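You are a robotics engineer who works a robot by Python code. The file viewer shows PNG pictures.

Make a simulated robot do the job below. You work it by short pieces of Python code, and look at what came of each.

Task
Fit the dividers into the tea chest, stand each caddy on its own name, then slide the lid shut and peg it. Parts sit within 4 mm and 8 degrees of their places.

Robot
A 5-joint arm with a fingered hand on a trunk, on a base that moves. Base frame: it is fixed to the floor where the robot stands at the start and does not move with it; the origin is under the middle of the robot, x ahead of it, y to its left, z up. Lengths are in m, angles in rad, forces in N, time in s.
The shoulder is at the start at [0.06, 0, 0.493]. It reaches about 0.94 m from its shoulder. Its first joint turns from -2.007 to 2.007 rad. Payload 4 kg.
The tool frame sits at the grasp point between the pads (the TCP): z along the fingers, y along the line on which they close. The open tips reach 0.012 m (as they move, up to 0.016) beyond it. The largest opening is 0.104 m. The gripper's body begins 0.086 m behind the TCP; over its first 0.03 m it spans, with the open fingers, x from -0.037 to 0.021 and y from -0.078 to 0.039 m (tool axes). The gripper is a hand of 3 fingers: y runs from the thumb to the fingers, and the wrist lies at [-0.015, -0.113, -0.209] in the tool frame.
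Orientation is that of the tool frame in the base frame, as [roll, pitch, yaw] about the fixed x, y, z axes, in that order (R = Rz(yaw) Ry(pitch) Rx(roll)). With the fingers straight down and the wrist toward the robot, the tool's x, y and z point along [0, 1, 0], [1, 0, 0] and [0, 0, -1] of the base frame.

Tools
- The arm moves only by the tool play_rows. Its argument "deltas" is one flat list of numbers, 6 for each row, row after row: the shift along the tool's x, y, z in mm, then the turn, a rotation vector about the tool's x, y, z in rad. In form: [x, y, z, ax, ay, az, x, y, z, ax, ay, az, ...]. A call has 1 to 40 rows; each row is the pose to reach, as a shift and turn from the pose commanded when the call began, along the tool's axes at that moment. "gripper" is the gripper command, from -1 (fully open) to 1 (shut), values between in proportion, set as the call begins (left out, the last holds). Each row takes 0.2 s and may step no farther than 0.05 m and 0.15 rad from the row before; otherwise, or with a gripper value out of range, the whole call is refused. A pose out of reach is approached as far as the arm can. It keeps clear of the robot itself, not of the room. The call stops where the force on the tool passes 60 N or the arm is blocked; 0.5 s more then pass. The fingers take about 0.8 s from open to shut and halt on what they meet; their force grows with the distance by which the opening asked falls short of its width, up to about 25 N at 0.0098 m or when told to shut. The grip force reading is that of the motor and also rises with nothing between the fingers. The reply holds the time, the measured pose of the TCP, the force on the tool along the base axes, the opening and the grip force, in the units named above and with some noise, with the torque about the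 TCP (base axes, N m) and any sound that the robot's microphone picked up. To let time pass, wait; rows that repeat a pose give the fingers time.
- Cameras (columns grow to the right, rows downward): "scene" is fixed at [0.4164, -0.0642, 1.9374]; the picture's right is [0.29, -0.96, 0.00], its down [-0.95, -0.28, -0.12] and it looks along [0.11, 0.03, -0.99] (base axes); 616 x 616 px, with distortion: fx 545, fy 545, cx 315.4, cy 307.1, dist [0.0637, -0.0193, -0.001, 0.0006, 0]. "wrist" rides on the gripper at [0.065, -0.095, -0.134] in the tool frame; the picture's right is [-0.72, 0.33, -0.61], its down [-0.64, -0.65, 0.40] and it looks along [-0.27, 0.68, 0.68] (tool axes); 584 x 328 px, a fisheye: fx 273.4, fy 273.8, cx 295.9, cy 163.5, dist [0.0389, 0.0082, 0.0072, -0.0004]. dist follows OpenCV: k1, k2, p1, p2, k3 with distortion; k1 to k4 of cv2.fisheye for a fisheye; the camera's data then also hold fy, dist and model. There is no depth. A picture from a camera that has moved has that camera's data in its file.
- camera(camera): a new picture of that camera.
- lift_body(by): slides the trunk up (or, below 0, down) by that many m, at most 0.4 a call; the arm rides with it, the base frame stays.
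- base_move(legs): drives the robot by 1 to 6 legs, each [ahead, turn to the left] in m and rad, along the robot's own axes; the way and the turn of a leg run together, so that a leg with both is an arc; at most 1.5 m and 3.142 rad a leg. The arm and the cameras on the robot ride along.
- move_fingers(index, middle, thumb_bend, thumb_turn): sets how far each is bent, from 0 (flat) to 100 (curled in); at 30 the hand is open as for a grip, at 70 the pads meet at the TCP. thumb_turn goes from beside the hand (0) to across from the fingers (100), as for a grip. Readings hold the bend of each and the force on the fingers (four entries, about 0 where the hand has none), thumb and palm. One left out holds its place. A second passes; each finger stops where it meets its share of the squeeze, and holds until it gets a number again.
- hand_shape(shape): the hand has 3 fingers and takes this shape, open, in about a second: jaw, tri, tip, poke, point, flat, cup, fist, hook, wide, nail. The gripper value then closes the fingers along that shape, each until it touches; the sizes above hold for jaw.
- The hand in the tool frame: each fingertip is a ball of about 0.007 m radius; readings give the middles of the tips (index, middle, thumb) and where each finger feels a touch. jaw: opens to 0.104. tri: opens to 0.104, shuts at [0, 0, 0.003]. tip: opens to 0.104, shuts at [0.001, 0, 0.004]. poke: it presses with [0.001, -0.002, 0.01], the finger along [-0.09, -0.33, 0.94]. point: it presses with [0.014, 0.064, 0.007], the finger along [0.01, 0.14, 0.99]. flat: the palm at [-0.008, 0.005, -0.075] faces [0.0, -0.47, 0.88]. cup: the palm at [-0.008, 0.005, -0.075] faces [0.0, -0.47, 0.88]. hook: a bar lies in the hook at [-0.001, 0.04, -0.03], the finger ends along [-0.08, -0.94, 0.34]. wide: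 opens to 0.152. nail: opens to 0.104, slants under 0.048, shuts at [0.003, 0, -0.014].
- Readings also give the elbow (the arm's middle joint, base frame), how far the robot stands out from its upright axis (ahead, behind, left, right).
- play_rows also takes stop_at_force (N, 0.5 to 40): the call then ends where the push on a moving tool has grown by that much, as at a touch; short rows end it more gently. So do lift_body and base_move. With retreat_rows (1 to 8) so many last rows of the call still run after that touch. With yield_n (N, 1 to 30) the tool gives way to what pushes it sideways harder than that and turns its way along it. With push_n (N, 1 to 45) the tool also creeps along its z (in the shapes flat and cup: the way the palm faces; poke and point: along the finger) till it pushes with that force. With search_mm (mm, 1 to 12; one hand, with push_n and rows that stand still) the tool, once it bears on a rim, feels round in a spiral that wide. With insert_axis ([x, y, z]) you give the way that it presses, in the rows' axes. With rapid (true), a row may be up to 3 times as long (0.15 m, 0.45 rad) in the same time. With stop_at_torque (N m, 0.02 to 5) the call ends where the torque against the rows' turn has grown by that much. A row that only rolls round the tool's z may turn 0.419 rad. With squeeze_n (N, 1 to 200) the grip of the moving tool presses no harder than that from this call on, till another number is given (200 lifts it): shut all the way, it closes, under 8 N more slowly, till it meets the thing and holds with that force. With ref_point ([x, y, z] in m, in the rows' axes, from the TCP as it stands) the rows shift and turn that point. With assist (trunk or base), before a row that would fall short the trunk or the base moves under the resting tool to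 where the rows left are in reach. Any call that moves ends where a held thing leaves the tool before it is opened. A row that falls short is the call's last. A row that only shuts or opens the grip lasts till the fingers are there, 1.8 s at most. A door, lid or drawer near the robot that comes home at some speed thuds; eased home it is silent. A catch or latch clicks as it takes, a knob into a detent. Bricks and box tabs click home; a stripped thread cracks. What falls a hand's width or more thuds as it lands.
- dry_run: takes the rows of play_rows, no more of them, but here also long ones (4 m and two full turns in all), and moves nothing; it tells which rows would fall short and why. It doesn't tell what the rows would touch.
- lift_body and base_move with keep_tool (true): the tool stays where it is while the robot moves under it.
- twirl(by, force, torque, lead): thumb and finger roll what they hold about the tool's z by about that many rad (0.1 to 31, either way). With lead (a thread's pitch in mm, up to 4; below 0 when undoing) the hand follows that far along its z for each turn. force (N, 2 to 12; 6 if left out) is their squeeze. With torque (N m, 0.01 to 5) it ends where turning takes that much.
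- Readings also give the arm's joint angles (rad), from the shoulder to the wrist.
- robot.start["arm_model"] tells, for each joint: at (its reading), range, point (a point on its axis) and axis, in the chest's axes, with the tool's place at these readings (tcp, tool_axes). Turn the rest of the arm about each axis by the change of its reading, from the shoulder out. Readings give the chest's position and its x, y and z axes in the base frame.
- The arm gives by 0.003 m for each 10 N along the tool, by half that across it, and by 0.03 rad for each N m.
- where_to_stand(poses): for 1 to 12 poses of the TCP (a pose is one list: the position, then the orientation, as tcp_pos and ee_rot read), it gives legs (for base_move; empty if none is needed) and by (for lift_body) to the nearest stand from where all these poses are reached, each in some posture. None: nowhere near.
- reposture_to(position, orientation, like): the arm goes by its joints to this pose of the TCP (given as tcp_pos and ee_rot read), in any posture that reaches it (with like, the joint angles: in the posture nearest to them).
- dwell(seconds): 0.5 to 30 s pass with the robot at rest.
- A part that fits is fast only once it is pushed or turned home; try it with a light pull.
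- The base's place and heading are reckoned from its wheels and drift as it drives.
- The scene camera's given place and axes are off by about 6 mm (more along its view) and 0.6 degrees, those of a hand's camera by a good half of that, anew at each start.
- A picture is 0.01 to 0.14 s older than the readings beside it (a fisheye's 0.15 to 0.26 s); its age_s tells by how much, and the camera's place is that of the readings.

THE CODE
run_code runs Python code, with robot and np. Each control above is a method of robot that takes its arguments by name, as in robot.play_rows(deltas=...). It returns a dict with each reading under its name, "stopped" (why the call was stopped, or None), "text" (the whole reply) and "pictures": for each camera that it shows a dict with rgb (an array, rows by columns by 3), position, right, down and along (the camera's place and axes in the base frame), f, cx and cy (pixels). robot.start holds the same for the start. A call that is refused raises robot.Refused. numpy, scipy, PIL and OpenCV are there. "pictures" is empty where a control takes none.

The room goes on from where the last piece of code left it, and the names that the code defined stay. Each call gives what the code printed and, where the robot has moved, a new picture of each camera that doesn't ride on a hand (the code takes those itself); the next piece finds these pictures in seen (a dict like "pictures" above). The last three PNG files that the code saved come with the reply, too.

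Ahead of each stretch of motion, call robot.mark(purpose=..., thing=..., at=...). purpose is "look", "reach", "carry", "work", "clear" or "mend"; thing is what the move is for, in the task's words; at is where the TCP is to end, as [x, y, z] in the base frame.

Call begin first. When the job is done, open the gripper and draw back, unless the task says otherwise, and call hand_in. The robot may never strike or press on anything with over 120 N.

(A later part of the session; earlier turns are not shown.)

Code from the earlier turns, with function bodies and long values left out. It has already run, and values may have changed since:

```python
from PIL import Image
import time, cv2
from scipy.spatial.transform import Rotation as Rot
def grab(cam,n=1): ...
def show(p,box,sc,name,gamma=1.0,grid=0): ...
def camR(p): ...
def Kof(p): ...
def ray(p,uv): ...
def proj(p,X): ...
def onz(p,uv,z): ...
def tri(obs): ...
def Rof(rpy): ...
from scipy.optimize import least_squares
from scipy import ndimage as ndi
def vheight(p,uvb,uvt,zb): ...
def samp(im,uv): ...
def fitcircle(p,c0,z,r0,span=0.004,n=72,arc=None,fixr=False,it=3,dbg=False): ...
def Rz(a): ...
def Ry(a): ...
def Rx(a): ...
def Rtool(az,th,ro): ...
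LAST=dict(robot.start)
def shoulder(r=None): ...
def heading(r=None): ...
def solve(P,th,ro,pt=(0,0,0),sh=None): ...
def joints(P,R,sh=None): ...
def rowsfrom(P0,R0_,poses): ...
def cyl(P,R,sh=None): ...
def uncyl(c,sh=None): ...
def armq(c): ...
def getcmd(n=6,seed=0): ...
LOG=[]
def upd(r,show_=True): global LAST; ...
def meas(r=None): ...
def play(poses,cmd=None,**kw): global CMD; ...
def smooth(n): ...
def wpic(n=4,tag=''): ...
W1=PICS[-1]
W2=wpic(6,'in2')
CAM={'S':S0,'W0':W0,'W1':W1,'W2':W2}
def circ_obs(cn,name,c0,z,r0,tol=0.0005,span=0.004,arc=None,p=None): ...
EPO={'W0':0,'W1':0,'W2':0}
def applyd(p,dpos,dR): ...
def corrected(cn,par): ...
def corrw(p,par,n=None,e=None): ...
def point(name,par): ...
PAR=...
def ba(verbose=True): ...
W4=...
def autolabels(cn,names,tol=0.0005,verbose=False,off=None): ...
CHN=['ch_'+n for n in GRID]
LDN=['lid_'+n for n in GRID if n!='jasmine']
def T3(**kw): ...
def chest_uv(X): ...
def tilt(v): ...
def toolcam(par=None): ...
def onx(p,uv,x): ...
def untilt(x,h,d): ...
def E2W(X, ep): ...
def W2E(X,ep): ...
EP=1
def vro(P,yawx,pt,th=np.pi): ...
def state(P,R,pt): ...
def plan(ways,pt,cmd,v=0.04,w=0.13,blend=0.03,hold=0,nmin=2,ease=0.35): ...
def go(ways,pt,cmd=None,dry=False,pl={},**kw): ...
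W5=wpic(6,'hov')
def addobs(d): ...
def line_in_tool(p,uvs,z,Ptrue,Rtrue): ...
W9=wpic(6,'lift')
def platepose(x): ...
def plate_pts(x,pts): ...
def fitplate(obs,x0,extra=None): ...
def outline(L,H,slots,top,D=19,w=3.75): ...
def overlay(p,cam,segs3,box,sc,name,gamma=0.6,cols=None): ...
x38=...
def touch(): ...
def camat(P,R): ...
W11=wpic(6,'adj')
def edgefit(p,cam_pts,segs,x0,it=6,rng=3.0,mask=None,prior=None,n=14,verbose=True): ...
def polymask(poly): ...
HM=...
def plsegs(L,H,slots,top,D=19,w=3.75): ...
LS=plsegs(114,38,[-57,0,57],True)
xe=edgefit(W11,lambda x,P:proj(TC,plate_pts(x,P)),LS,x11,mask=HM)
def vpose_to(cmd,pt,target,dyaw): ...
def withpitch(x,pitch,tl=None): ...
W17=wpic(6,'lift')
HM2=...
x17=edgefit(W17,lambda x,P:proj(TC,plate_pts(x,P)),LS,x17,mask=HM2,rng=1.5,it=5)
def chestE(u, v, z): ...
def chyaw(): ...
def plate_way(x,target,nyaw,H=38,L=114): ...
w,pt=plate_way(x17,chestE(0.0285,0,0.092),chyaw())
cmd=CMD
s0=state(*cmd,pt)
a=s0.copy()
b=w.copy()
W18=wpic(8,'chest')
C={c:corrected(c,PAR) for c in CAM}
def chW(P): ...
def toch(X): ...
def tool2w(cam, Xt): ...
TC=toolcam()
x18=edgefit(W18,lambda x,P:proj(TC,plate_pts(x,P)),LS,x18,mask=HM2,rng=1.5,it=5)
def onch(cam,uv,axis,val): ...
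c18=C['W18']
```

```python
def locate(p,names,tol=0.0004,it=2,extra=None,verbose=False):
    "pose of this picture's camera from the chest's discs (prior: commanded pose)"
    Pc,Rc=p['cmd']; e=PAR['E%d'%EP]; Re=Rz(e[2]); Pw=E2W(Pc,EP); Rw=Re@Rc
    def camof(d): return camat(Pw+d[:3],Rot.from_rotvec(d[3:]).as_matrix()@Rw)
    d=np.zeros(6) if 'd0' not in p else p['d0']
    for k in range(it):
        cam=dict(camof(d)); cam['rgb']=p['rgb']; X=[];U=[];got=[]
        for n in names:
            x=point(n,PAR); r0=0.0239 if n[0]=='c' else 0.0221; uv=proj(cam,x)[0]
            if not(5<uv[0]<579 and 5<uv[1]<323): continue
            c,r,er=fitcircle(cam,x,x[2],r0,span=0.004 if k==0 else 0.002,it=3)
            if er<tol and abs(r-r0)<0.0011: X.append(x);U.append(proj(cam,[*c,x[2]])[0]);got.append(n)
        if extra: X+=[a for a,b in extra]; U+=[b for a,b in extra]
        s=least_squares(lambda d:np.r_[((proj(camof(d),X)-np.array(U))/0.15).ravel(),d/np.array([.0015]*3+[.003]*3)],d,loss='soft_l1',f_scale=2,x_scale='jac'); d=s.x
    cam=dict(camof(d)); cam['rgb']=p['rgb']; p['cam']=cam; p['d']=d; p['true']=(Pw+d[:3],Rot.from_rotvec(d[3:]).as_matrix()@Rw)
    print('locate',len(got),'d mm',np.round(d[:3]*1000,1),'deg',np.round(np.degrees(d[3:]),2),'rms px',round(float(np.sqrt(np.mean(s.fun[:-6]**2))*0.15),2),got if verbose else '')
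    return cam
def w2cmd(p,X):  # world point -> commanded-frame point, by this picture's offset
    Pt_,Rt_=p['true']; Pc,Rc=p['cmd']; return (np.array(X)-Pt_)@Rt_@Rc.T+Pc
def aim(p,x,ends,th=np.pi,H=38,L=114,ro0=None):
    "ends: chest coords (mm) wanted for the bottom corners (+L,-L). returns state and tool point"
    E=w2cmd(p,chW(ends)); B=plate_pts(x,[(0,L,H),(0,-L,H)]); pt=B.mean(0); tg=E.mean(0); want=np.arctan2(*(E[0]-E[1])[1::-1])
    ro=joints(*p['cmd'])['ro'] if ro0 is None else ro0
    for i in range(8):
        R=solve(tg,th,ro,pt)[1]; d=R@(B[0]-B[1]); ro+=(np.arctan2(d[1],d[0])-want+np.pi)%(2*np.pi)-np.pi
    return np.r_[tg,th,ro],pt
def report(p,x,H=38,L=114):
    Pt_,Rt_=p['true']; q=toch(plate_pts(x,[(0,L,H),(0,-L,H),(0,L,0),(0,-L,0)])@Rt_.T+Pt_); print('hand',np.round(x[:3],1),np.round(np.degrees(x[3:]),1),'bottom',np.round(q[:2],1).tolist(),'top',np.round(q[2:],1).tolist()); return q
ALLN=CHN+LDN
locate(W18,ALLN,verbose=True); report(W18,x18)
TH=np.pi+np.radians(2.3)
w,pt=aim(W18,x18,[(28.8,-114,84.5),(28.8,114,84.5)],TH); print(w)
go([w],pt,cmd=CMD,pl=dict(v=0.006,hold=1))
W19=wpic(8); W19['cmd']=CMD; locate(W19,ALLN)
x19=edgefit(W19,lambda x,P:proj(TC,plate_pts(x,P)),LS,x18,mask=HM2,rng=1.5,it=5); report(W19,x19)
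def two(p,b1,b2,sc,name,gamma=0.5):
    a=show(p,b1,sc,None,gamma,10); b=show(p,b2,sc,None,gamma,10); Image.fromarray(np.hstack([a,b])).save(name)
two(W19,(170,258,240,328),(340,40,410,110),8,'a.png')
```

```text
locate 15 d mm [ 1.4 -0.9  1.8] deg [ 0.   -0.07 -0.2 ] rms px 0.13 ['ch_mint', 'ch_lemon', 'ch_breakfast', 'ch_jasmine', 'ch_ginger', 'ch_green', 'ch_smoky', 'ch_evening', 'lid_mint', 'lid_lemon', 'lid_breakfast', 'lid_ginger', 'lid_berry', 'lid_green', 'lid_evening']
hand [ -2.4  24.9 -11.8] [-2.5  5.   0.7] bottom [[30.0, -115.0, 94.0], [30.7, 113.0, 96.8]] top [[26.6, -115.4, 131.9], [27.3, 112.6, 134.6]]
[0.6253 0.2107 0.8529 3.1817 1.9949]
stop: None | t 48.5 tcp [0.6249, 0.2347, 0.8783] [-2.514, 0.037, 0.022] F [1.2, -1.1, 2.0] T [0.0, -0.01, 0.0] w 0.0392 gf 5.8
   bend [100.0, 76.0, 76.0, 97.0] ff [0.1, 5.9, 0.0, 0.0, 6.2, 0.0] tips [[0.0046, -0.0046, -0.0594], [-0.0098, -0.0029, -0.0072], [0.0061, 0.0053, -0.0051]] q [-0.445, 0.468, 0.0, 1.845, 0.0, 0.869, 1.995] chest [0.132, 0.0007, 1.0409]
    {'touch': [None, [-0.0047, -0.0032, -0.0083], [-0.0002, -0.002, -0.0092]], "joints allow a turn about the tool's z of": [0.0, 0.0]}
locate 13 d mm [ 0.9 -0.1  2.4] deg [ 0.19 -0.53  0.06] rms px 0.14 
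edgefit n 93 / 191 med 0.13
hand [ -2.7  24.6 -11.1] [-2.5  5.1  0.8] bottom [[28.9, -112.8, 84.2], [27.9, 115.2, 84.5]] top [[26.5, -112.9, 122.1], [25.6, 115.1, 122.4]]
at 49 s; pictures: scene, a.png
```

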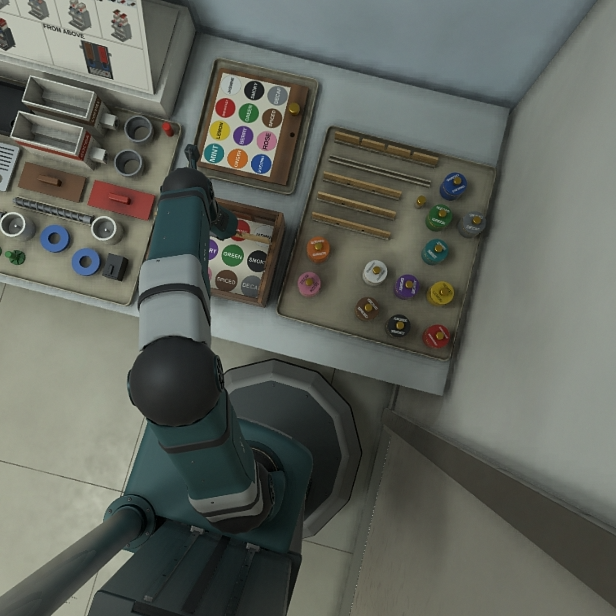

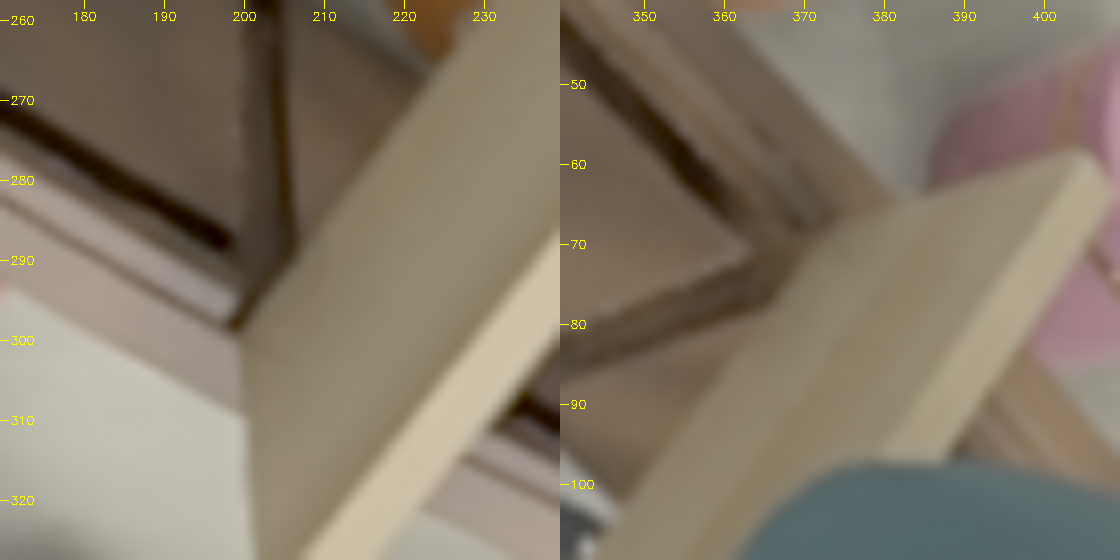

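```python
w1,pt=aim(W19,x19,[(28.8,-114,83),(28.8,114,83)],TH)
w2,pt=aim(W19,x19,[(29.0,-114,60),(29.0,114,60)],TH)
go([w1,w2],pt,cmd=CMD,pl=dict(v=0.005,blend=0.001,hold=1),stop_at_force=3.5)
W20=wpic(8); W20['cmd']=getcmd()[:2] if LAST['stopped'] else CMD; locate(W20,ALLN)
x20=edgefit(W20,lambda x,P:proj(TC,plate_pts(x,P)),LS,x19,mask=HM2,rng=1.5,it=5); report(W20,x20)
overlay(W20,TC,[plate_pts(x20,s) for s in LS],(160,30,440,328),3.3,'a.png')
```

```text
stop: stopped in row 4: the force on the tool changed by as much as was asked; the commanded pose now lies on the row's line, as far along as the tool got | t 49.7 tcp [0.6254, 0.2334, 0.877] [-2.512, 0.037, 0.013] F [-0.2, 0.3, 0.9] T [0.07, -0.02, -0.02] w 0.038 gf 14.8
   bend [100.0, 75.0, 77.0, 97.0] ff [6.1, 14.4, 0.0, 0.0, 8.6, 0.1] tips [[0.0062, -0.0044, -0.0584], [-0.0092, -0.0028, -0.0053], [0.0077, 0.0046, -0.0042]] q [-0.442, 0.471, 0.0, 1.847, 0.0, 0.864, 2.0] chest [0.1321, 0.0008, 1.0407]
    {'touch': [[0.0032, 0.0226, -0.036], [-0.0011, 0.033, -0.0378], [0.0026, 0.0064, -0.0029]], "joints allow a turn about the tool's z of": [0.0, 0.0], 'stopped in row 4': "the force on the tool changed by as much as was asked; the commanded pose now lies on the row's line, as far along as the tool got"}
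locate 13 d mm [ 1.3 -0.2  0.3] deg [-0.34  0.11 -0.17] rms px 0.23 
edgefit n 93 / 191 med 0.14
hand [ -2.2  23.2 -14.9] [-3.9  7.   1. ] bottom [[32.6, -112.7, 84.1], [27.5, 115.2, 83.6]] top [[29.5, -112.7, 122.0], [24.4, 115.3, 121.4]]
at 50 s; pictures: scene, a.png
```

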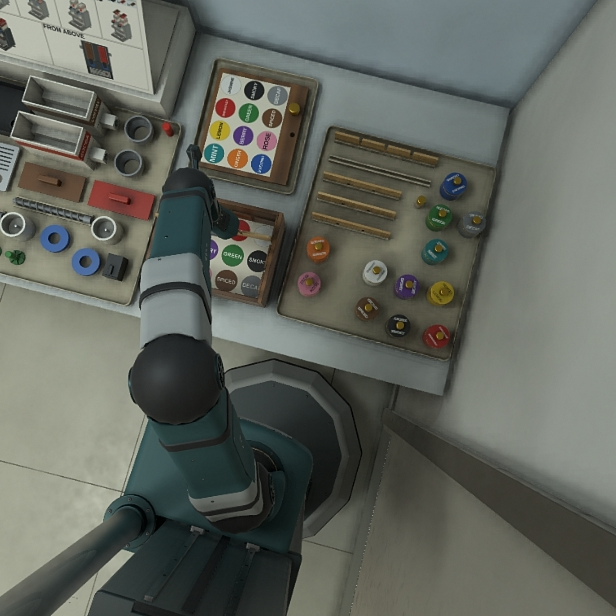

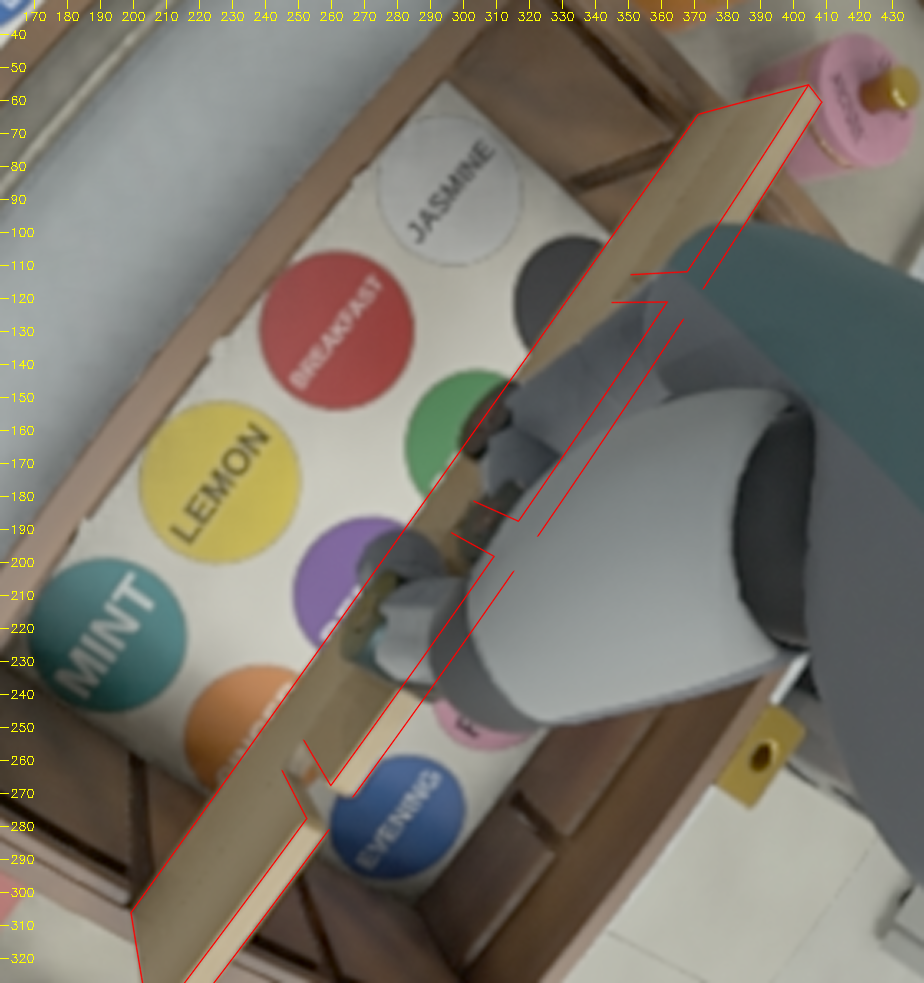

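```python
W20b=grab('wrist',16)
two(W20b,(175,270,235,328),(345,42,405,100),12,'a.png')
two(W19,(175,270,235,328),(345,42,405,100),12,'b.png')
S5=grab('scene',10); show(S5,(230,205,295,275),12,'c.png',0.6,10)
print(LOG[-2]['wrist_force'],LOG[-1]['wrist_force'],CMD[0],W20['cmd'][0],W19['cmd'][0])
```

```text
[1.2, -1.1, 2.0] [-0.2, 0.3, 0.9] [0.6253 0.2341 0.8542] [0.6249 0.2341 0.8762] [0.6248 0.2354 0.8785]
at 50 s; pictures: a.png, b.png, c.png
```

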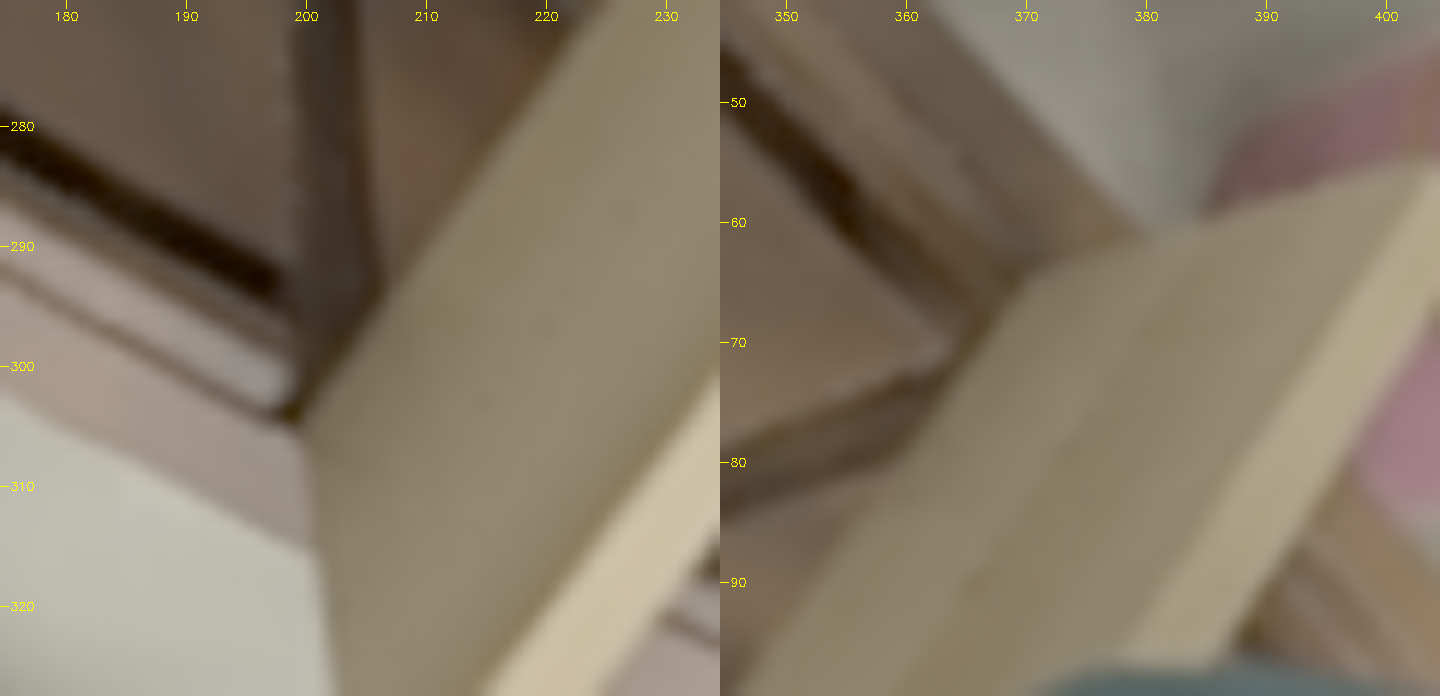

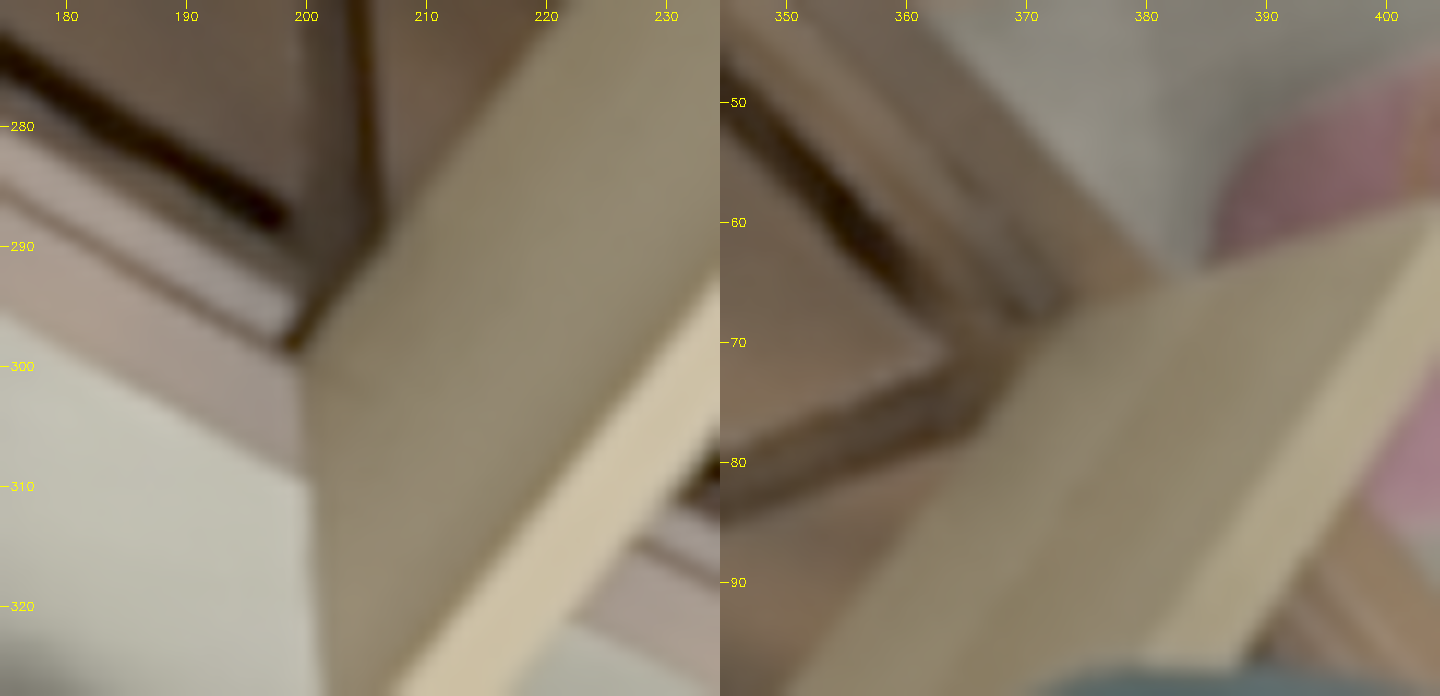

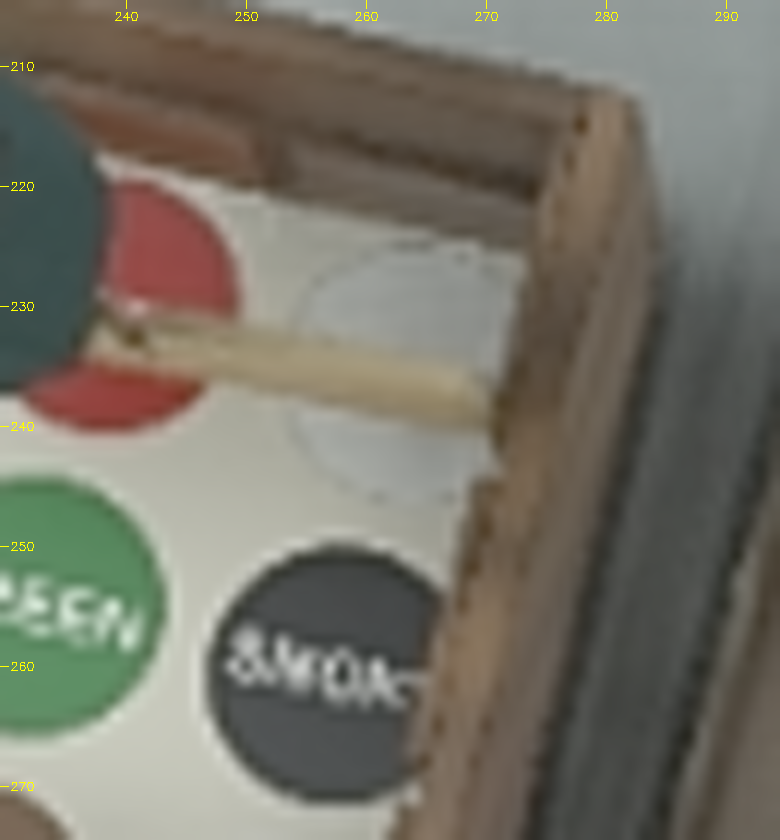

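```python
def edgeobs(p,cam,segs,rng=2.0,step=6,mask=None,gmin=2.5):
    "segs in world; returns list (seg index, t, target px, normal)"
    out=[]; im=p['rgb']; H_,W_=im.shape[:2]
    for k,(a,b) in enumerate(segs):
        n=max(3,int(np.linalg.norm(b-a)*1000/step)); t=(np.arange(n)+.5)/n; X=a+(b-a)*t[:,None]
        uv=proj(cam,X); tt=proj(cam,X+(b-a)*1e-3)-uv; tt/=np.linalg.norm(tt,axis=1,keepdims=True); nr=np.c_[-tt[:,1],tt[:,0]]
        ss=np.arange(-rng-1,rng+1.01,0.25); S=uv[:,None]+ss[None,:,None]*nr[:,None]
        v=sum(samp(im,S+tt[:,None]*q) for q in(-1.5,-.75,0,.75,1.5))/5
        g=np.linalg.norm(ndi.gaussian_filter1d(v,2.0,axis=1,order=1),axis=2)*4; g[:,:4]=0; g[:,-4:]=0
        i=np.argmax(g,1); ar=np.arange(n); gm=g[ar,i]; a_,c_=g[ar,i-1],g[ar,np.minimum(i+1,len(ss)-1)]
        off=ss[i]+0.25*np.clip(0.5*(a_-c_)/np.minimum(a_-2*gm+c_,-1e-6),-1,1)
        ok=(gm>gmin)&(i>4)&(i<len(ss)-5)&(uv[:,0]>3)&(uv[:,1]>3)&(uv[:,0]<W_-4)&(uv[:,1]<H_-4)
        if mask is not None: ok&=~mask(uv)
        for j in np.where(ok)[0]: out.append((k,t[j],*(uv[j]+off[j]*nr[j]),*nr[j]))
    return np.array(out).reshape(-1,6)
DN=['zr','ub','ubi','vo','vl','gc','gw','du','dv','zf','uf','ufi']
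DIM=dict(zr=82,ub=94.7,ubi=87,vo=123,vl=111.8,gc=28.6,gw=3.4,du=0,dv=0,zf=71,uf=94.7,ufi=87)
def chsegs(d):
    zr,ub,ubi,vo,vl,gc,gw,du,dv,zf,uf,ufi=[d[k] for k in DN]; s=[]
    s+=[((ub,-vo,zr),(ub,vo,zr)),((ub,vo,zr),(-80,vo,zr)),((ub,-vo,zr),(-80,-vo,zr))]
    s+=[((80,vl,0),(35,vl,0)),((80,-vl,0),(35,-vl,0)),((22,vl,0),(-22,vl,0)),((22,-vl,0),(-22,-vl,0))]
    s+=[((-uf,-110,zf),(-uf,-22,zf)),((-uf,110,zf),(-uf,22,zf))]
    for sv in(1,-1):
        for su in (1,-1):
            s+=[((su*gc-gw,sv*vl,5),(su*gc-gw,sv*vl,66)),((su*gc+gw,sv*vl,5),(su*gc+gw,sv*vl,66))]
    return [chW(np.array(q)+[du,dv,0]) for q in s]
def hidden(cam,X):
    "is world point hidden by the chest's walls"
    o=toch(cam['position'])[0]; q=toch(X); t=np.clip((80-q[:,2])/(o[2]-q[:,2]),0,1); r=q+(o-q)*t[:,None]
    t2=np.clip((71-q[:,2])/(o[2]-q[:,2]),0,1); r2=q+(o-q)*t2[:,None]
    return (q[:,2]<68)&((abs(r[:,1])>113)|(r[:,0]>86)|(r2[:,0]<-85))
def platemask(x,L=114,H=38,pad=4):
    m=np.zeros((328,584),np.uint8)
    pts=np.concatenate([proj(TC,plate_pts(x,np.linspace((sx,-L,d),(sx,L,d),12))) for sx in(2.5,-2.5) for d in(0,H)])
    cv2.fillPoly(m,[cv2.convexHull(pts.astype(np.int32))],1); m=cv2.dilate(m,np.ones((2*pad+1,)*2,np.uint8))
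    return lambda uv:m[np.clip(uv[:,1].astype(int),0,327),np.clip(uv[:,0].astype(int),0,583)]>0
HM0=polymask([(250,250),(250,225),(264,186),(290,165),(305,138),(360,104),(372,92),(584,100),(584,328),(470,328),(400,240),(320,278),(285,268)])
def discobs(p,cam,mask,names=None):
    X=[];U=[]
    for n in names or ALLN:
        x=point(n,PAR); r0=0.0239 if n[0]=='c' else 0.0221
        ring=x+0.026*np.c_[np.cos(np.arange(16)*np.pi/8),np.sin(np.arange(16)*np.pi/8),np.zeros(16)]; uv=proj(cam,ring)
        bad=(uv[:,0]<1)|(uv[:,1]<1)|(uv[:,0]>582)|(uv[:,1]>326)|mask(uv)
        if n[0]=='c': bad|=hidden(cam,ring)
        if bad.sum()>3: continue
        cc=dict(cam); cc['rgb']=p['rgb']; c,r,er=fitcircle(cc,x,x[2],r0,span=0.003,it=3)
        if er<0.0004 and abs(r-r0)<0.0012: X.append(n);U.append(proj(cam,[*c,x[2]])[0])
    return X,np.array(U)
def shift(cam,d):
    return applyd(cam,cam['position']+d[:3],Rot.from_rotvec(d[3:]).as_matrix())
VIEWS=[(W18,W18['cam'],x18),(W19,W19['cam'],x19),(dict(W20,rgb=W20b['rgb']),W20['cam'],x20),(W1,C['W1'],None),(W2,C['W2'],None),(W4,C['W4'],None)]
VD=[np.zeros(6) for v in VIEWS]
for it in range(3):
    O=[]
    for (p,cam,x),d in zip(VIEWS,VD):
        cm=shift(cam,d); mk=HM0 if x is None else (lambda uv,pm=platemask(x):HM2(uv)|pm(uv))
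        sg=chsegs(DIM); e=edgeobs(p,cm,sg,mask=mk,rng=2.0 if it<2 else 1.5); A=np.array(sg); k=e[:,0].astype(int)
        X=A[k,0]+(A[k,1]-A[k,0])*e[:,1:2]; e=e[~hidden(cm,X)]
        O.append((e,)+discobs(p,cm,mk))
    def f(y):
        d=dict(zip(DN,y[:len(DN)])); A=np.array(chsegs(d)); out=[(y[:len(DN)]-np.array([DIM[k] for k in DN]))/3]
        for i,((p,cam,x),(e,X,U)) in enumerate(zip(VIEWS,O)):
            dd=y[len(DN)+6*i:][:6]; cm=shift(cam,dd); k=e[:,0].astype(int); Xe=A[k,0]+(A[k,1]-A[k,0])*e[:,1:2]
            out+=[((proj(cm,Xe)-e[:,2:4])*e[:,4:6]).sum(1)/0.4,((proj(cm,[point(n,PAR) for n in X])-U)/0.08).ravel(),dd/np.array([.002]*3+[.005]*3)]
        return np.concatenate(out)
    s=least_squares(f,np.r_[[DIM[k] for k in DN],np.concatenate(VD)],loss='cauchy',f_scale=1.5,x_scale='jac')
    DIM=dict(zip(DN,s.x[:len(DN)])); VD=list(s.x[len(DN):].reshape(-1,6))
print({k:round(float(v),2) for k,v in DIM.items()}); print(np.sqrt(np.diag(np.linalg.inv(s.jac.T@s.jac)))[:len(DN)])
for (p,cam,x),d,o in zip(VIEWS,VD,O):
    print(len(o[0]),o[1],np.round(d*1000,1))
    if x is not None:
        cm=shift(cam,d); print(np.round(toch(tool2w(cm,plate_pts(x,[(0,114,38),(0,-114,38)]))),1).tolist(),'tcp-cmd',np.round((W2E(tool2w(cm,[[0,0,0]])[0],1)-p['cmd'][0])*1000,1))
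cm=shift(W19['cam'],VD[1]); overlay(W19,cm,chsegs(DIM),(110,0,430,328),3.6,'a.png')
```

```text
{'zr': 81.78, 'ub': 95.07, 'ubi': 87.0, 'vo': 123.49, 'vl': 111.53, 'gc': 28.57, 'gw': 3.23, 'du': 0.02, 'dv': -0.08, 'zf': 69.48, 'uf': 94.94, 'ufi': 87.0}
[0.103  0.0849 3.     0.0794 0.0581 0.0526 0.0406 0.0628 0.0424 0.1626 0.1142 3.    ]
124 ['ch_mint', 'ch_lemon', 'ch_breakfast', 'ch_jasmine', 'lid_mint', 'lid_lemon', 'lid_breakfast', 'lid_ginger', 'lid_berry', 'lid_evening'] [-0.1  0.2  0.1 -0.7 -0.1 -0. ]
[[29.9, -114.9, 94.2], [30.6, 113.0, 96.8]] tcp-cmd [ 1.4 -0.8  1.9]
121 ['ch_mint', 'ch_lemon', 'ch_breakfast', 'lid_mint', 'lid_lemon', 'lid_breakfast', 'lid_ginger', 'lid_berry', 'lid_evening'] [-0.3 -0.1  0.   0.2 -0.9 -0.1]
[[28.7, -112.8, 84.1], [27.8, 115.2, 84.5]] tcp-cmd [ 0.8 -0.2  2.4]
118 ['ch_mint', 'ch_lemon', 'ch_breakfast', 'lid_mint', 'lid_lemon', 'lid_ginger', 'lid_berry'] [-0.1 -1.1 -0.1  4.2  0.  -0. ]
[[32.5, -113.0, 83.4], [27.5, 114.9, 83.8]] tcp-cmd [ 1.2 -0.6  0.1]
197 ['ch_mint', 'ch_lemon', 'ch_breakfast', 'ch_jasmine', 'ch_ginger', 'ch_berry', 'ch_green', 'ch_smoky'] [ 0.6  0.2 -0.2  0.5  1.2 -0.5]
213 ['ch_mint', 'ch_lemon', 'ch_breakfast', 'ch_ginger', 'ch_berry', 'ch_green', 'ch_smoky', 'lid_ginger', 'lid_berry'] [ 0.   0.5  0.  -0.9 -0.2  0.1]
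116 ['ch_lemon', 'ch_breakfast', 'ch_jasmine', 'ch_green', 'ch_smoky', 'lid_mint', 'lid_breakfast', 'lid_ginger', 'lid_berry', 'lid_green', 'lid_smoky', 'lid_evening', 'lid_rose', 'lid_spiced'] [ 0.3 -0.   1.4 -1.   1.6  0.7]
at 50 s; pictures: a.png
```

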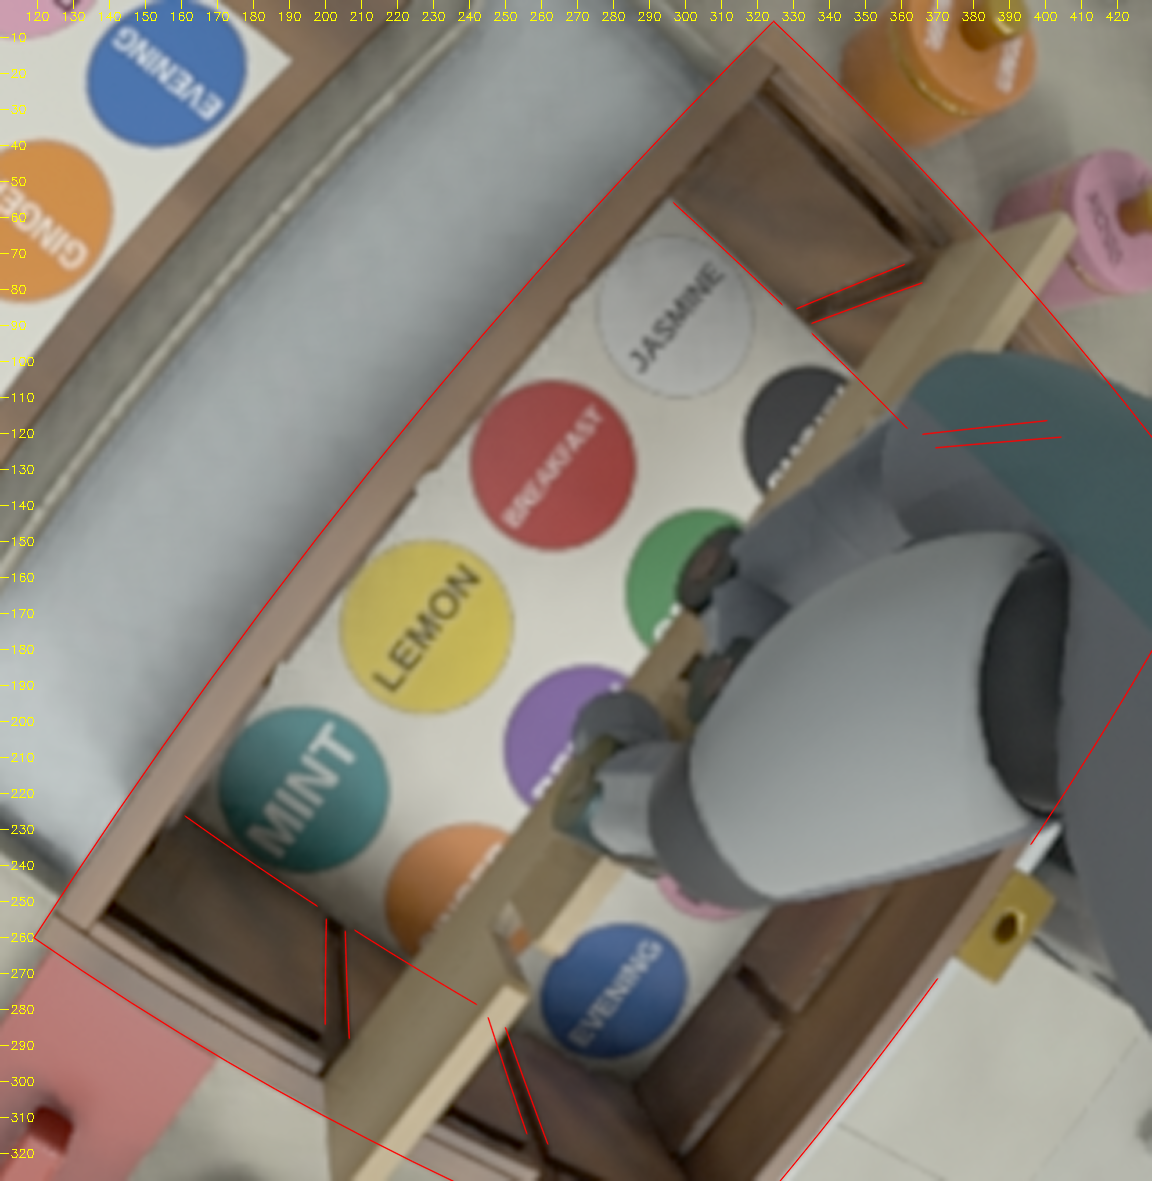

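```python
def profile(p,cam,A,B,z,ext=0.008,w=0.0012):
    A=np.array([*A[:2],z]);B=np.array([*B[:2],z]); L=np.linalg.norm(B-A); d=(B-A)/L; n=np.array([-d[1],d[0],0])
    s=np.arange(-ext,L+ext,0.0002); v=sum(samp(p['rgb'],proj(cam,A+s[:,None]*d+n*q)) for q in(-w,0,w))/3
    return s*1000,v
def edges1d(s,v,k=10):
    y=v[:,0]*1.5-v[:,2]*0.5; g=ndi.gaussian_filter1d(y,3,order=1); i=np.where((abs(g)>=ndi.maximum_filter1d(abs(g),15)))[0]; i=i[np.argsort(-abs(g[i]))[:k]]; i.sort()
    return [(round(float(s[j]),1),round(float(g[j]*5),1)) for j in i]
for p,cam,a,b in [(W5,C['W5'],(137.6,247.4),(304.7,19.3)),(W5,C['W5'],(187.5,278),(345.6,54.8))]:
    A,B=onz(cam,[a,b],0.803); print(np.linalg.norm(A-B),edges1d(*profile(p,cam,A,B,0.803)))
for nm,p,x in [('17',W17,x17),('18',W18,x18),('19',W19,x19),('11',W11,xe),('9',W9,x38)]:
    def cp(y,P):
        P=np.array(P,float).copy(); P[:,1]=np.where(abs(P[:,1])>100,P[:,1]*y[6]/114,P[:,1]); P[:,2]*=y[7]/38; return proj(TC,plate_pts(y[:6],P))
    y=edgefit(p,cp,LS,np.r_[x,114,38],mask=HM2 if nm not in('9','11') else HM,rng=1.5,it=6,n=30); print(nm,y[:3],np.degrees(y[3:6]),y[6:])
```

```text
0.22781755303007512 [(-6.2, -31.9), (-0.0, 51.5), (52.4, -37.7), (60.6, 38.5), (109.8, -31.1), (116.4, 19.0), (167.2, -21.5), (174.2, 10.3), (207.2, -2.0), (228.0, -7.3)]
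0.22782666270199478 [(-6.0, -31.5), (-0.0, 52.6), (52.6, -30.5), (60.8, 26.5), (81.6, -41.6), (86.6, 23.8), (110.4, 19.0), (116.8, 13.8), (167.0, -17.0), (228.8, -30.1)]
edgefit n 203 / 412 med 0.11
17 [-3.2919 23.9011 -9.9951] [-2.8094  3.9845  0.1138] [116.0167  40.6356]
edgefit n 206 / 412 med 0.11
18 [ -2.7094  24.3946 -11.0818] [-2.6164  3.6718  0.5024] [115.2422  40.6388]
edgefit n 201 / 412 med 0.09
19 [ -2.5642  24.5625 -11.3828] [-2.5414  3.4081  0.6964] [115.0869  40.8994]
edgefit n 298 / 412 med 0.15
11 [16.0197 19.9327 -5.2913] [-8.7414 13.0357 17.9639] [114.1819  38.4528]
edgefit n 309 / 412 med 0.15
9 [14.1847 21.0152 -9.6967] [-12.4671  13.3001   0.147 ] [115.5885  40.2334]
at 50 s; pictures: none, as the robot has not moved
```

```python
DIM.update(zr=81.8,ub=95,vo=123.5,vl=111.5,gc=28.5,gw=3.25,du=0,dv=0,zf=69.5,uf=95)
HH=40; LL=114.75; LS=plsegs(LL,HH,[-57,0,57],True,D=20,w=3.5)
def locate2(p,mask,it=3,d0=None,segs=None,verbose=True):
    Pc,Rc=p['cmd']; e=PAR['E%d'%EP]; Pw=E2W(Pc,EP); Rw=Rz(e[2])@Rc
    pose=lambda d:(Pw+d[:3],Rot.from_rotvec(d[3:]).as_matrix()@Rw)
    d=np.array([.001,-.0005,.001,0,0,0]) if d0 is None else d0
    A=np.array(chsegs(DIM) if segs is None else segs)
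    for k in range(it):
        cm=camat(*pose(d)); X,U=discobs(p,cm,mask); X=np.array([point(n,PAR) for n in X]).reshape(-1,3)
        e=edgeobs(p,cm,A,mask=mask,rng=3.0 if k==0 else 1.5); kk=e[:,0].astype(int); Xe=A[kk,0]+(A[kk,1]-A[kk,0])*e[:,1:2]; ok=~hidden(cm,Xe); e=e[ok]; Xe=Xe[ok]
        def f(d):
            cm=camat(*pose(d)); return np.r_[((proj(cm,Xe)-e[:,2:4])*e[:,4:6]).sum(1)/0.4,((proj(cm,X)-U.reshape(-1,2))/0.1).ravel(),d/np.array([.002]*3+[.004]*3)]
        s=least_squares(f,d,loss='cauchy' if k else 'soft_l1',f_scale=1.5,x_scale='jac'); d=s.x
    p['d']=d; p['true']=pose(d); cam=dict(camat(*pose(d))); cam['rgb']=p['rgb']; p['cam']=cam
    if verbose: print('locate discs',len(X),'edges',len(e),'med',round(float(np.median(abs(s.fun[:len(e)]))*0.4),2),'d mm',np.round(d[:3]*1000,1),'deg',np.round(np.degrees(d[3:]),2))
    return cam
def look(x,segs=None,L=None,n=8,cmd=None,rng=1.5):
    segs=segs or LS; L=L or LL
    p=wpic(n); p['cmd']=cmd or (getcmd()[:2] if LAST['stopped'] else CMD)
    x=edgefit(p,lambda y,P:proj(TC,plate_pts(y,P)),segs,x,mask=HM2,rng=rng,it=6,n=25,verbose=False)
    pm=platemask(x,L,HH); locate2(p,lambda uv:HM2(uv)|pm(uv)); p['q']=report(p,x,HH,L); p['x']=x
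    return p,x
x=edgefit(W19,lambda y,P:proj(TC,plate_pts(y,P)),LS,x19,mask=HM2,rng=1.5,it=6,n=25); pm=platemask(x); locate2(W19,lambda uv:HM2(uv)|pm(uv)); report(W19,x,HH,LL)
p,x=look(x20,cmd=W20['cmd'])
w0,pt=aim(p,x,[(p['q'][0,0],p['q'][0,1],85),(p['q'][1,0],p['q'][1,1],85)],TH,HH,LL)
w1,pt=aim(p,x,[(28.5,-LL,87),(28.5,LL,87)],TH,HH,LL)
w2,pt=aim(p,x,[(28.5,-LL,84.5),(28.5,LL,84.5)],TH,HH,LL)
robot.mark(purpose='mend',thing='long divider',at=list(solve(w2[:3],w2[3],w2[4],pt)[0]))
go([w0,w1,w2],pt,cmd=p['cmd'],pl=dict(v=0.004,blend=0.0005,hold=1))
p,x=look(x); two(p,(175,270,235,328),(345,42,405,100),8,'a.png')
```

```text
edgefit n 173 / 349 med 0.11
locate discs 9 edges 122 med 0.16 d mm [ 0.7 -0.1  2.4] deg [ 0.2  -0.61  0.05]
hand [ -2.5  24.5 -11.5] [-2.6  3.8  0.7] bottom [[28.1, -113.5, 82.6], [27.0, 116.0, 82.5]] top [[26.5, -113.5, 122.6], [25.4, 116.0, 122.5]]
locate discs 7 edges 118 med 0.14 d mm [ 1.1 -0.6  0.1] deg [-0.06  0.1  -0.18]
hand [ -2.2  23.1 -15.1] [-4.   5.7  0.9] bottom [[31.9, -113.7, 81.8], [26.6, 115.8, 81.8]] top [[29.6, -113.8, 121.7], [24.3, 115.7, 121.7]]
stop: None | t 51.0 tcp [0.6249, 0.2332, 0.8792] [-2.515, 0.037, -0.005] F [-0.6, -0.1, -0.5] T [0.01, -0.02, -0.05] w 0.0378 gf 7.8
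   bend [100.0, 75.0, 77.0, 97.0] ff [1.2, 7.8, 0.0, 0.1, 6.6, 0.0] tips [[0.0062, -0.0044, -0.0584], [-0.0096, -0.004, -0.0049], [0.0066, 0.0056, -0.0057]] q [-0.44, 0.466, 0.0, 1.85, 0.0, 0.866, 2.016] chest [0.1322, 0.0009, 1.0408]
    {'touch': [[0.0012, 0.0217, -0.0352], [-0.0048, -0.004, -0.0054], [-0.0005, 0.004, -0.0087]], "joints allow a turn about the tool's z of": [0.0, 0.0]}
locate discs 9 edges 120 med 0.13 d mm [ 1.1 -0.8 -0.1] deg [-0.04  0.02  0.09]
hand [ -2.2  23.7 -15.2] [-4.   5.6 -0.3] bottom [[29.0, -116.3, 86.6], [28.1, 113.1, 82.0]] top [[26.6, -115.5, 126.5], [25.7, 113.9, 121.9]]
at 51 s; pictures: scene, a.png
```

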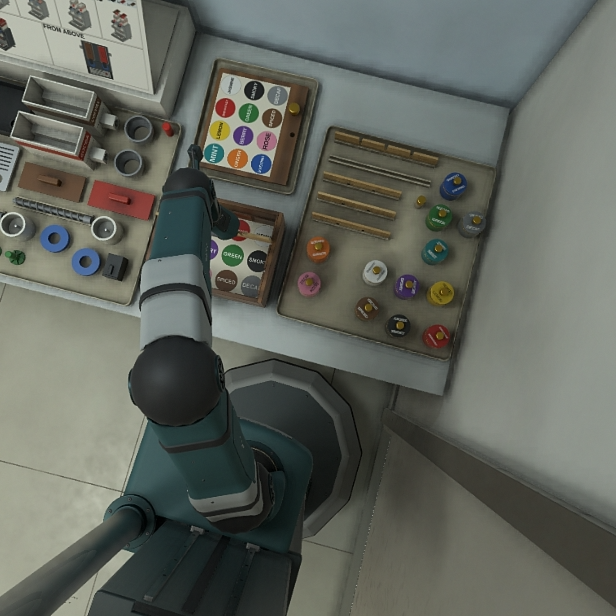

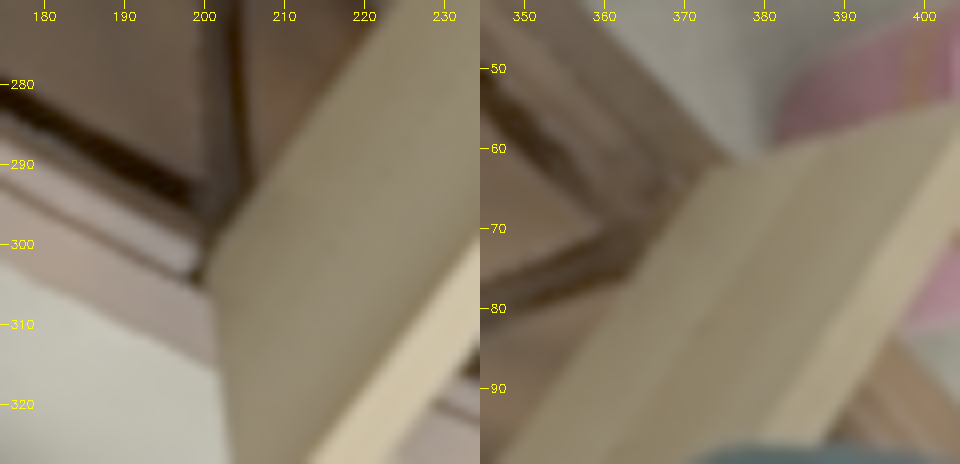

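```python
TH=np.pi+np.radians(2.3)
w1,pt=aim(p,x,[(28.6,-LL+0.3,84),(28.6,LL+0.3,84)],TH,HH,LL)
w2,pt=aim(p,x,[(28.6,-LL+0.3,81),(28.6,LL+0.3,81)],TH,HH,LL)
w3,pt=aim(p,x,[(29.2,-LL,62),(29.2,LL,62)],TH,HH,LL)
robot.mark(purpose='carry',thing='long divider',at=list(solve(w3[:3],w3[3],w3[4],pt)[0]))
rows=plan([w1],pt,p['cmd'],nmin=2); rows+=plan([w2,w3],pt,rows[-1],v=0.005,blend=0.0005,hold=1,ease=0.15)
play(rows,p['cmd'],stop_at_force=4)
p,x=look(x); overlay(p,TC,[plate_pts(x,s) for s in LS],(160,30,440,328),3,'a.png')
```

```text
stop: stopped in row 6: the force on the tool changed by as much as was asked; the commanded pose now lies on the row's line, as far along as the tool got | t 52.6 tcp [0.6263, 0.2353, 0.8761] [-2.514, 0.035, -0.014] F [-0.1, 0.0, 1.1] T [0.04, 0.01, 0.03] w 0.0375 gf 8.9
   bend [99.0, 76.0, 77.0, 97.0] ff [1.5, 8.3, 0.0, 0.0, 7.2, 0.1] tips [[0.0058, -0.0047, -0.0569], [-0.0106, -0.0043, -0.0067], [0.006, 0.0065, -0.0063]] q [-0.445, 0.473, 0.0, 1.848, 0.0, 0.86, 2.03] chest [0.1321, 0.0008, 1.0408]
    {'touch': [[0.0008, 0.0225, -0.0358], [-0.0051, -0.0039, -0.0069], [-0.0002, 0.0039, -0.0081]], "joints allow a turn about the tool's z of": [0.0, 0.0], 'stopped in row 6': "the force on the tool changed by as much as was asked; the commanded pose now lies on the row's line, as far along as the tool got"}
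locate discs 9 edges 128 med 0.14 d mm [ 0.9 -0.5 -0.4] deg [-0.06  0.07 -0.16]
hand [ -2.4  24.2 -16.1] [-3.2  4.4  0.9] bottom [[25.7, -113.8, 82.0], [29.9, 115.6, 81.9]] top [[24.2, -113.8, 122.0], [28.3, 115.7, 121.8]]
at 53 s; pictures: scene, a.png
```

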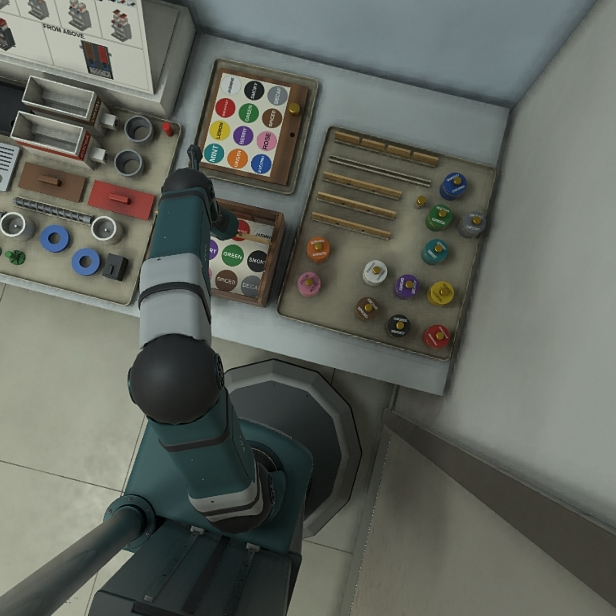

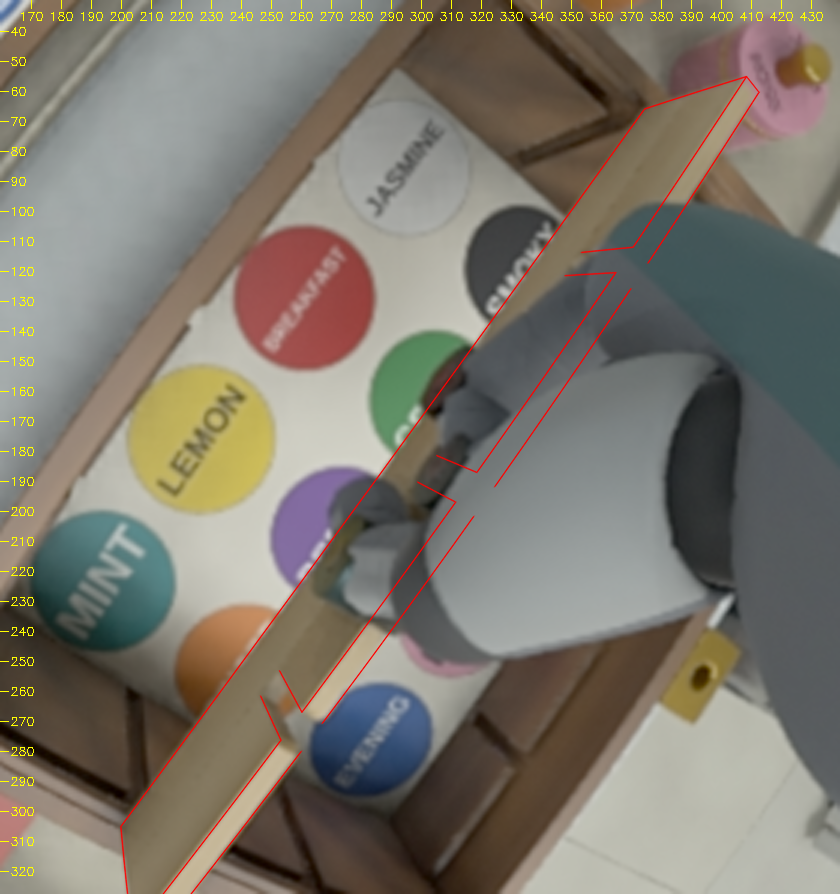

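```python
q=p['q']
w0,pt=aim(p,x,[(q[0,0],q[0,1],84.5),(q[1,0],q[1,1],84.5)],TH,HH,LL)
w1,pt=aim(p,x,[(28.5,-LL,86.5),(28.5,LL,86.5)],TH,HH,LL)
w2,pt=aim(p,x,[(28.5,-LL,85.5),(28.5,LL,85.5)],TH,HH,LL)
robot.mark(purpose='mend',thing='long divider',at=list(solve(w2[:3],w2[3],w2[4],pt)[0]))
go([w0,w1,w2],pt,cmd=p['cmd'],pl=dict(v=0.004,blend=0.0003,hold=1))
p,x=look(x); print(joints(*CMD))
```

```text
stop: None | t 53.3 tcp [0.6263, 0.2343, 0.8794] [-2.513, 0.037, 0.007] F [-0.9, 0.2, -0.1] T [0.01, -0.01, -0.01] w 0.0372 gf 7.6
   bend [99.0, 76.0, 77.0, 97.0] ff [1.2, 8.0, 0.0, 0.1, 6.9, 0.1] tips [[0.0058, -0.0047, -0.0569], [-0.0106, -0.0043, -0.0067], [0.006, 0.0065, -0.0063]] q [-0.442, 0.468, 0.0, 1.845, 0.0, 0.869, 2.004] chest [0.1323, 0.0009, 1.0408]
    {'touch': [[0.0005, 0.0228, -0.0362], [-0.0053, -0.004, -0.007], [0.0001, 0.0034, -0.0081]], "joints allow a turn about the tool's z of": [0.0, 0.0]}
locate discs 8 edges 126 med 0.15 d mm [ 0.4  0.3 -1. ] deg [-0.05 -0.   -0.71]
hand [ -2.6  24.1 -15.8] [-3.1  4.8  0.1] bottom [[26.6, -114.4, 86.3], [29.4, 115.1, 83.0]] top [[24.8, -113.8, 126.3], [27.5, 115.7, 122.9]]
{'az': np.float64(0.44168080705707474), 'th': np.float64(3.1817352263834975), 'ro': np.float64(2.0055792629892943), 'off': np.float64(-4.17056608852989e-07), 'r': np.float64(0.4723946662580367), 'dz': np.float64(0.07505267366573731), 'D': np.float64(0.47831958409981246)}
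at 53 s; pictures: scene
```

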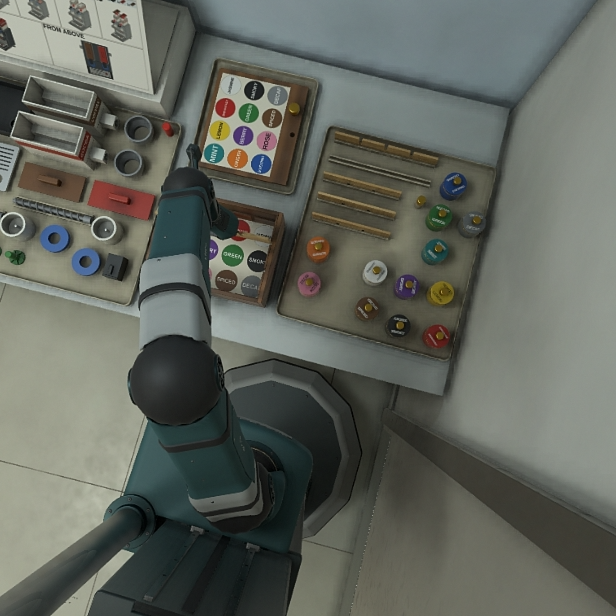

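```python
upd(robot.dwell(seconds=0.5),False)
p,x=look(x)
```

```text
locate discs 8 edges 120 med 0.16 d mm [ 0.6 -0.5 -0.7] deg [-0.03  0.    0.1 ]
hand [ -2.6  24.1 -15.8] [-3.1  4.8  0.1] bottom [[28.7, -115.2, 86.5], [28.3, 114.3, 83.3]] top [[26.9, -114.6, 126.5], [26.4, 114.9, 123.2]]
at 54 s; pictures: scene
```

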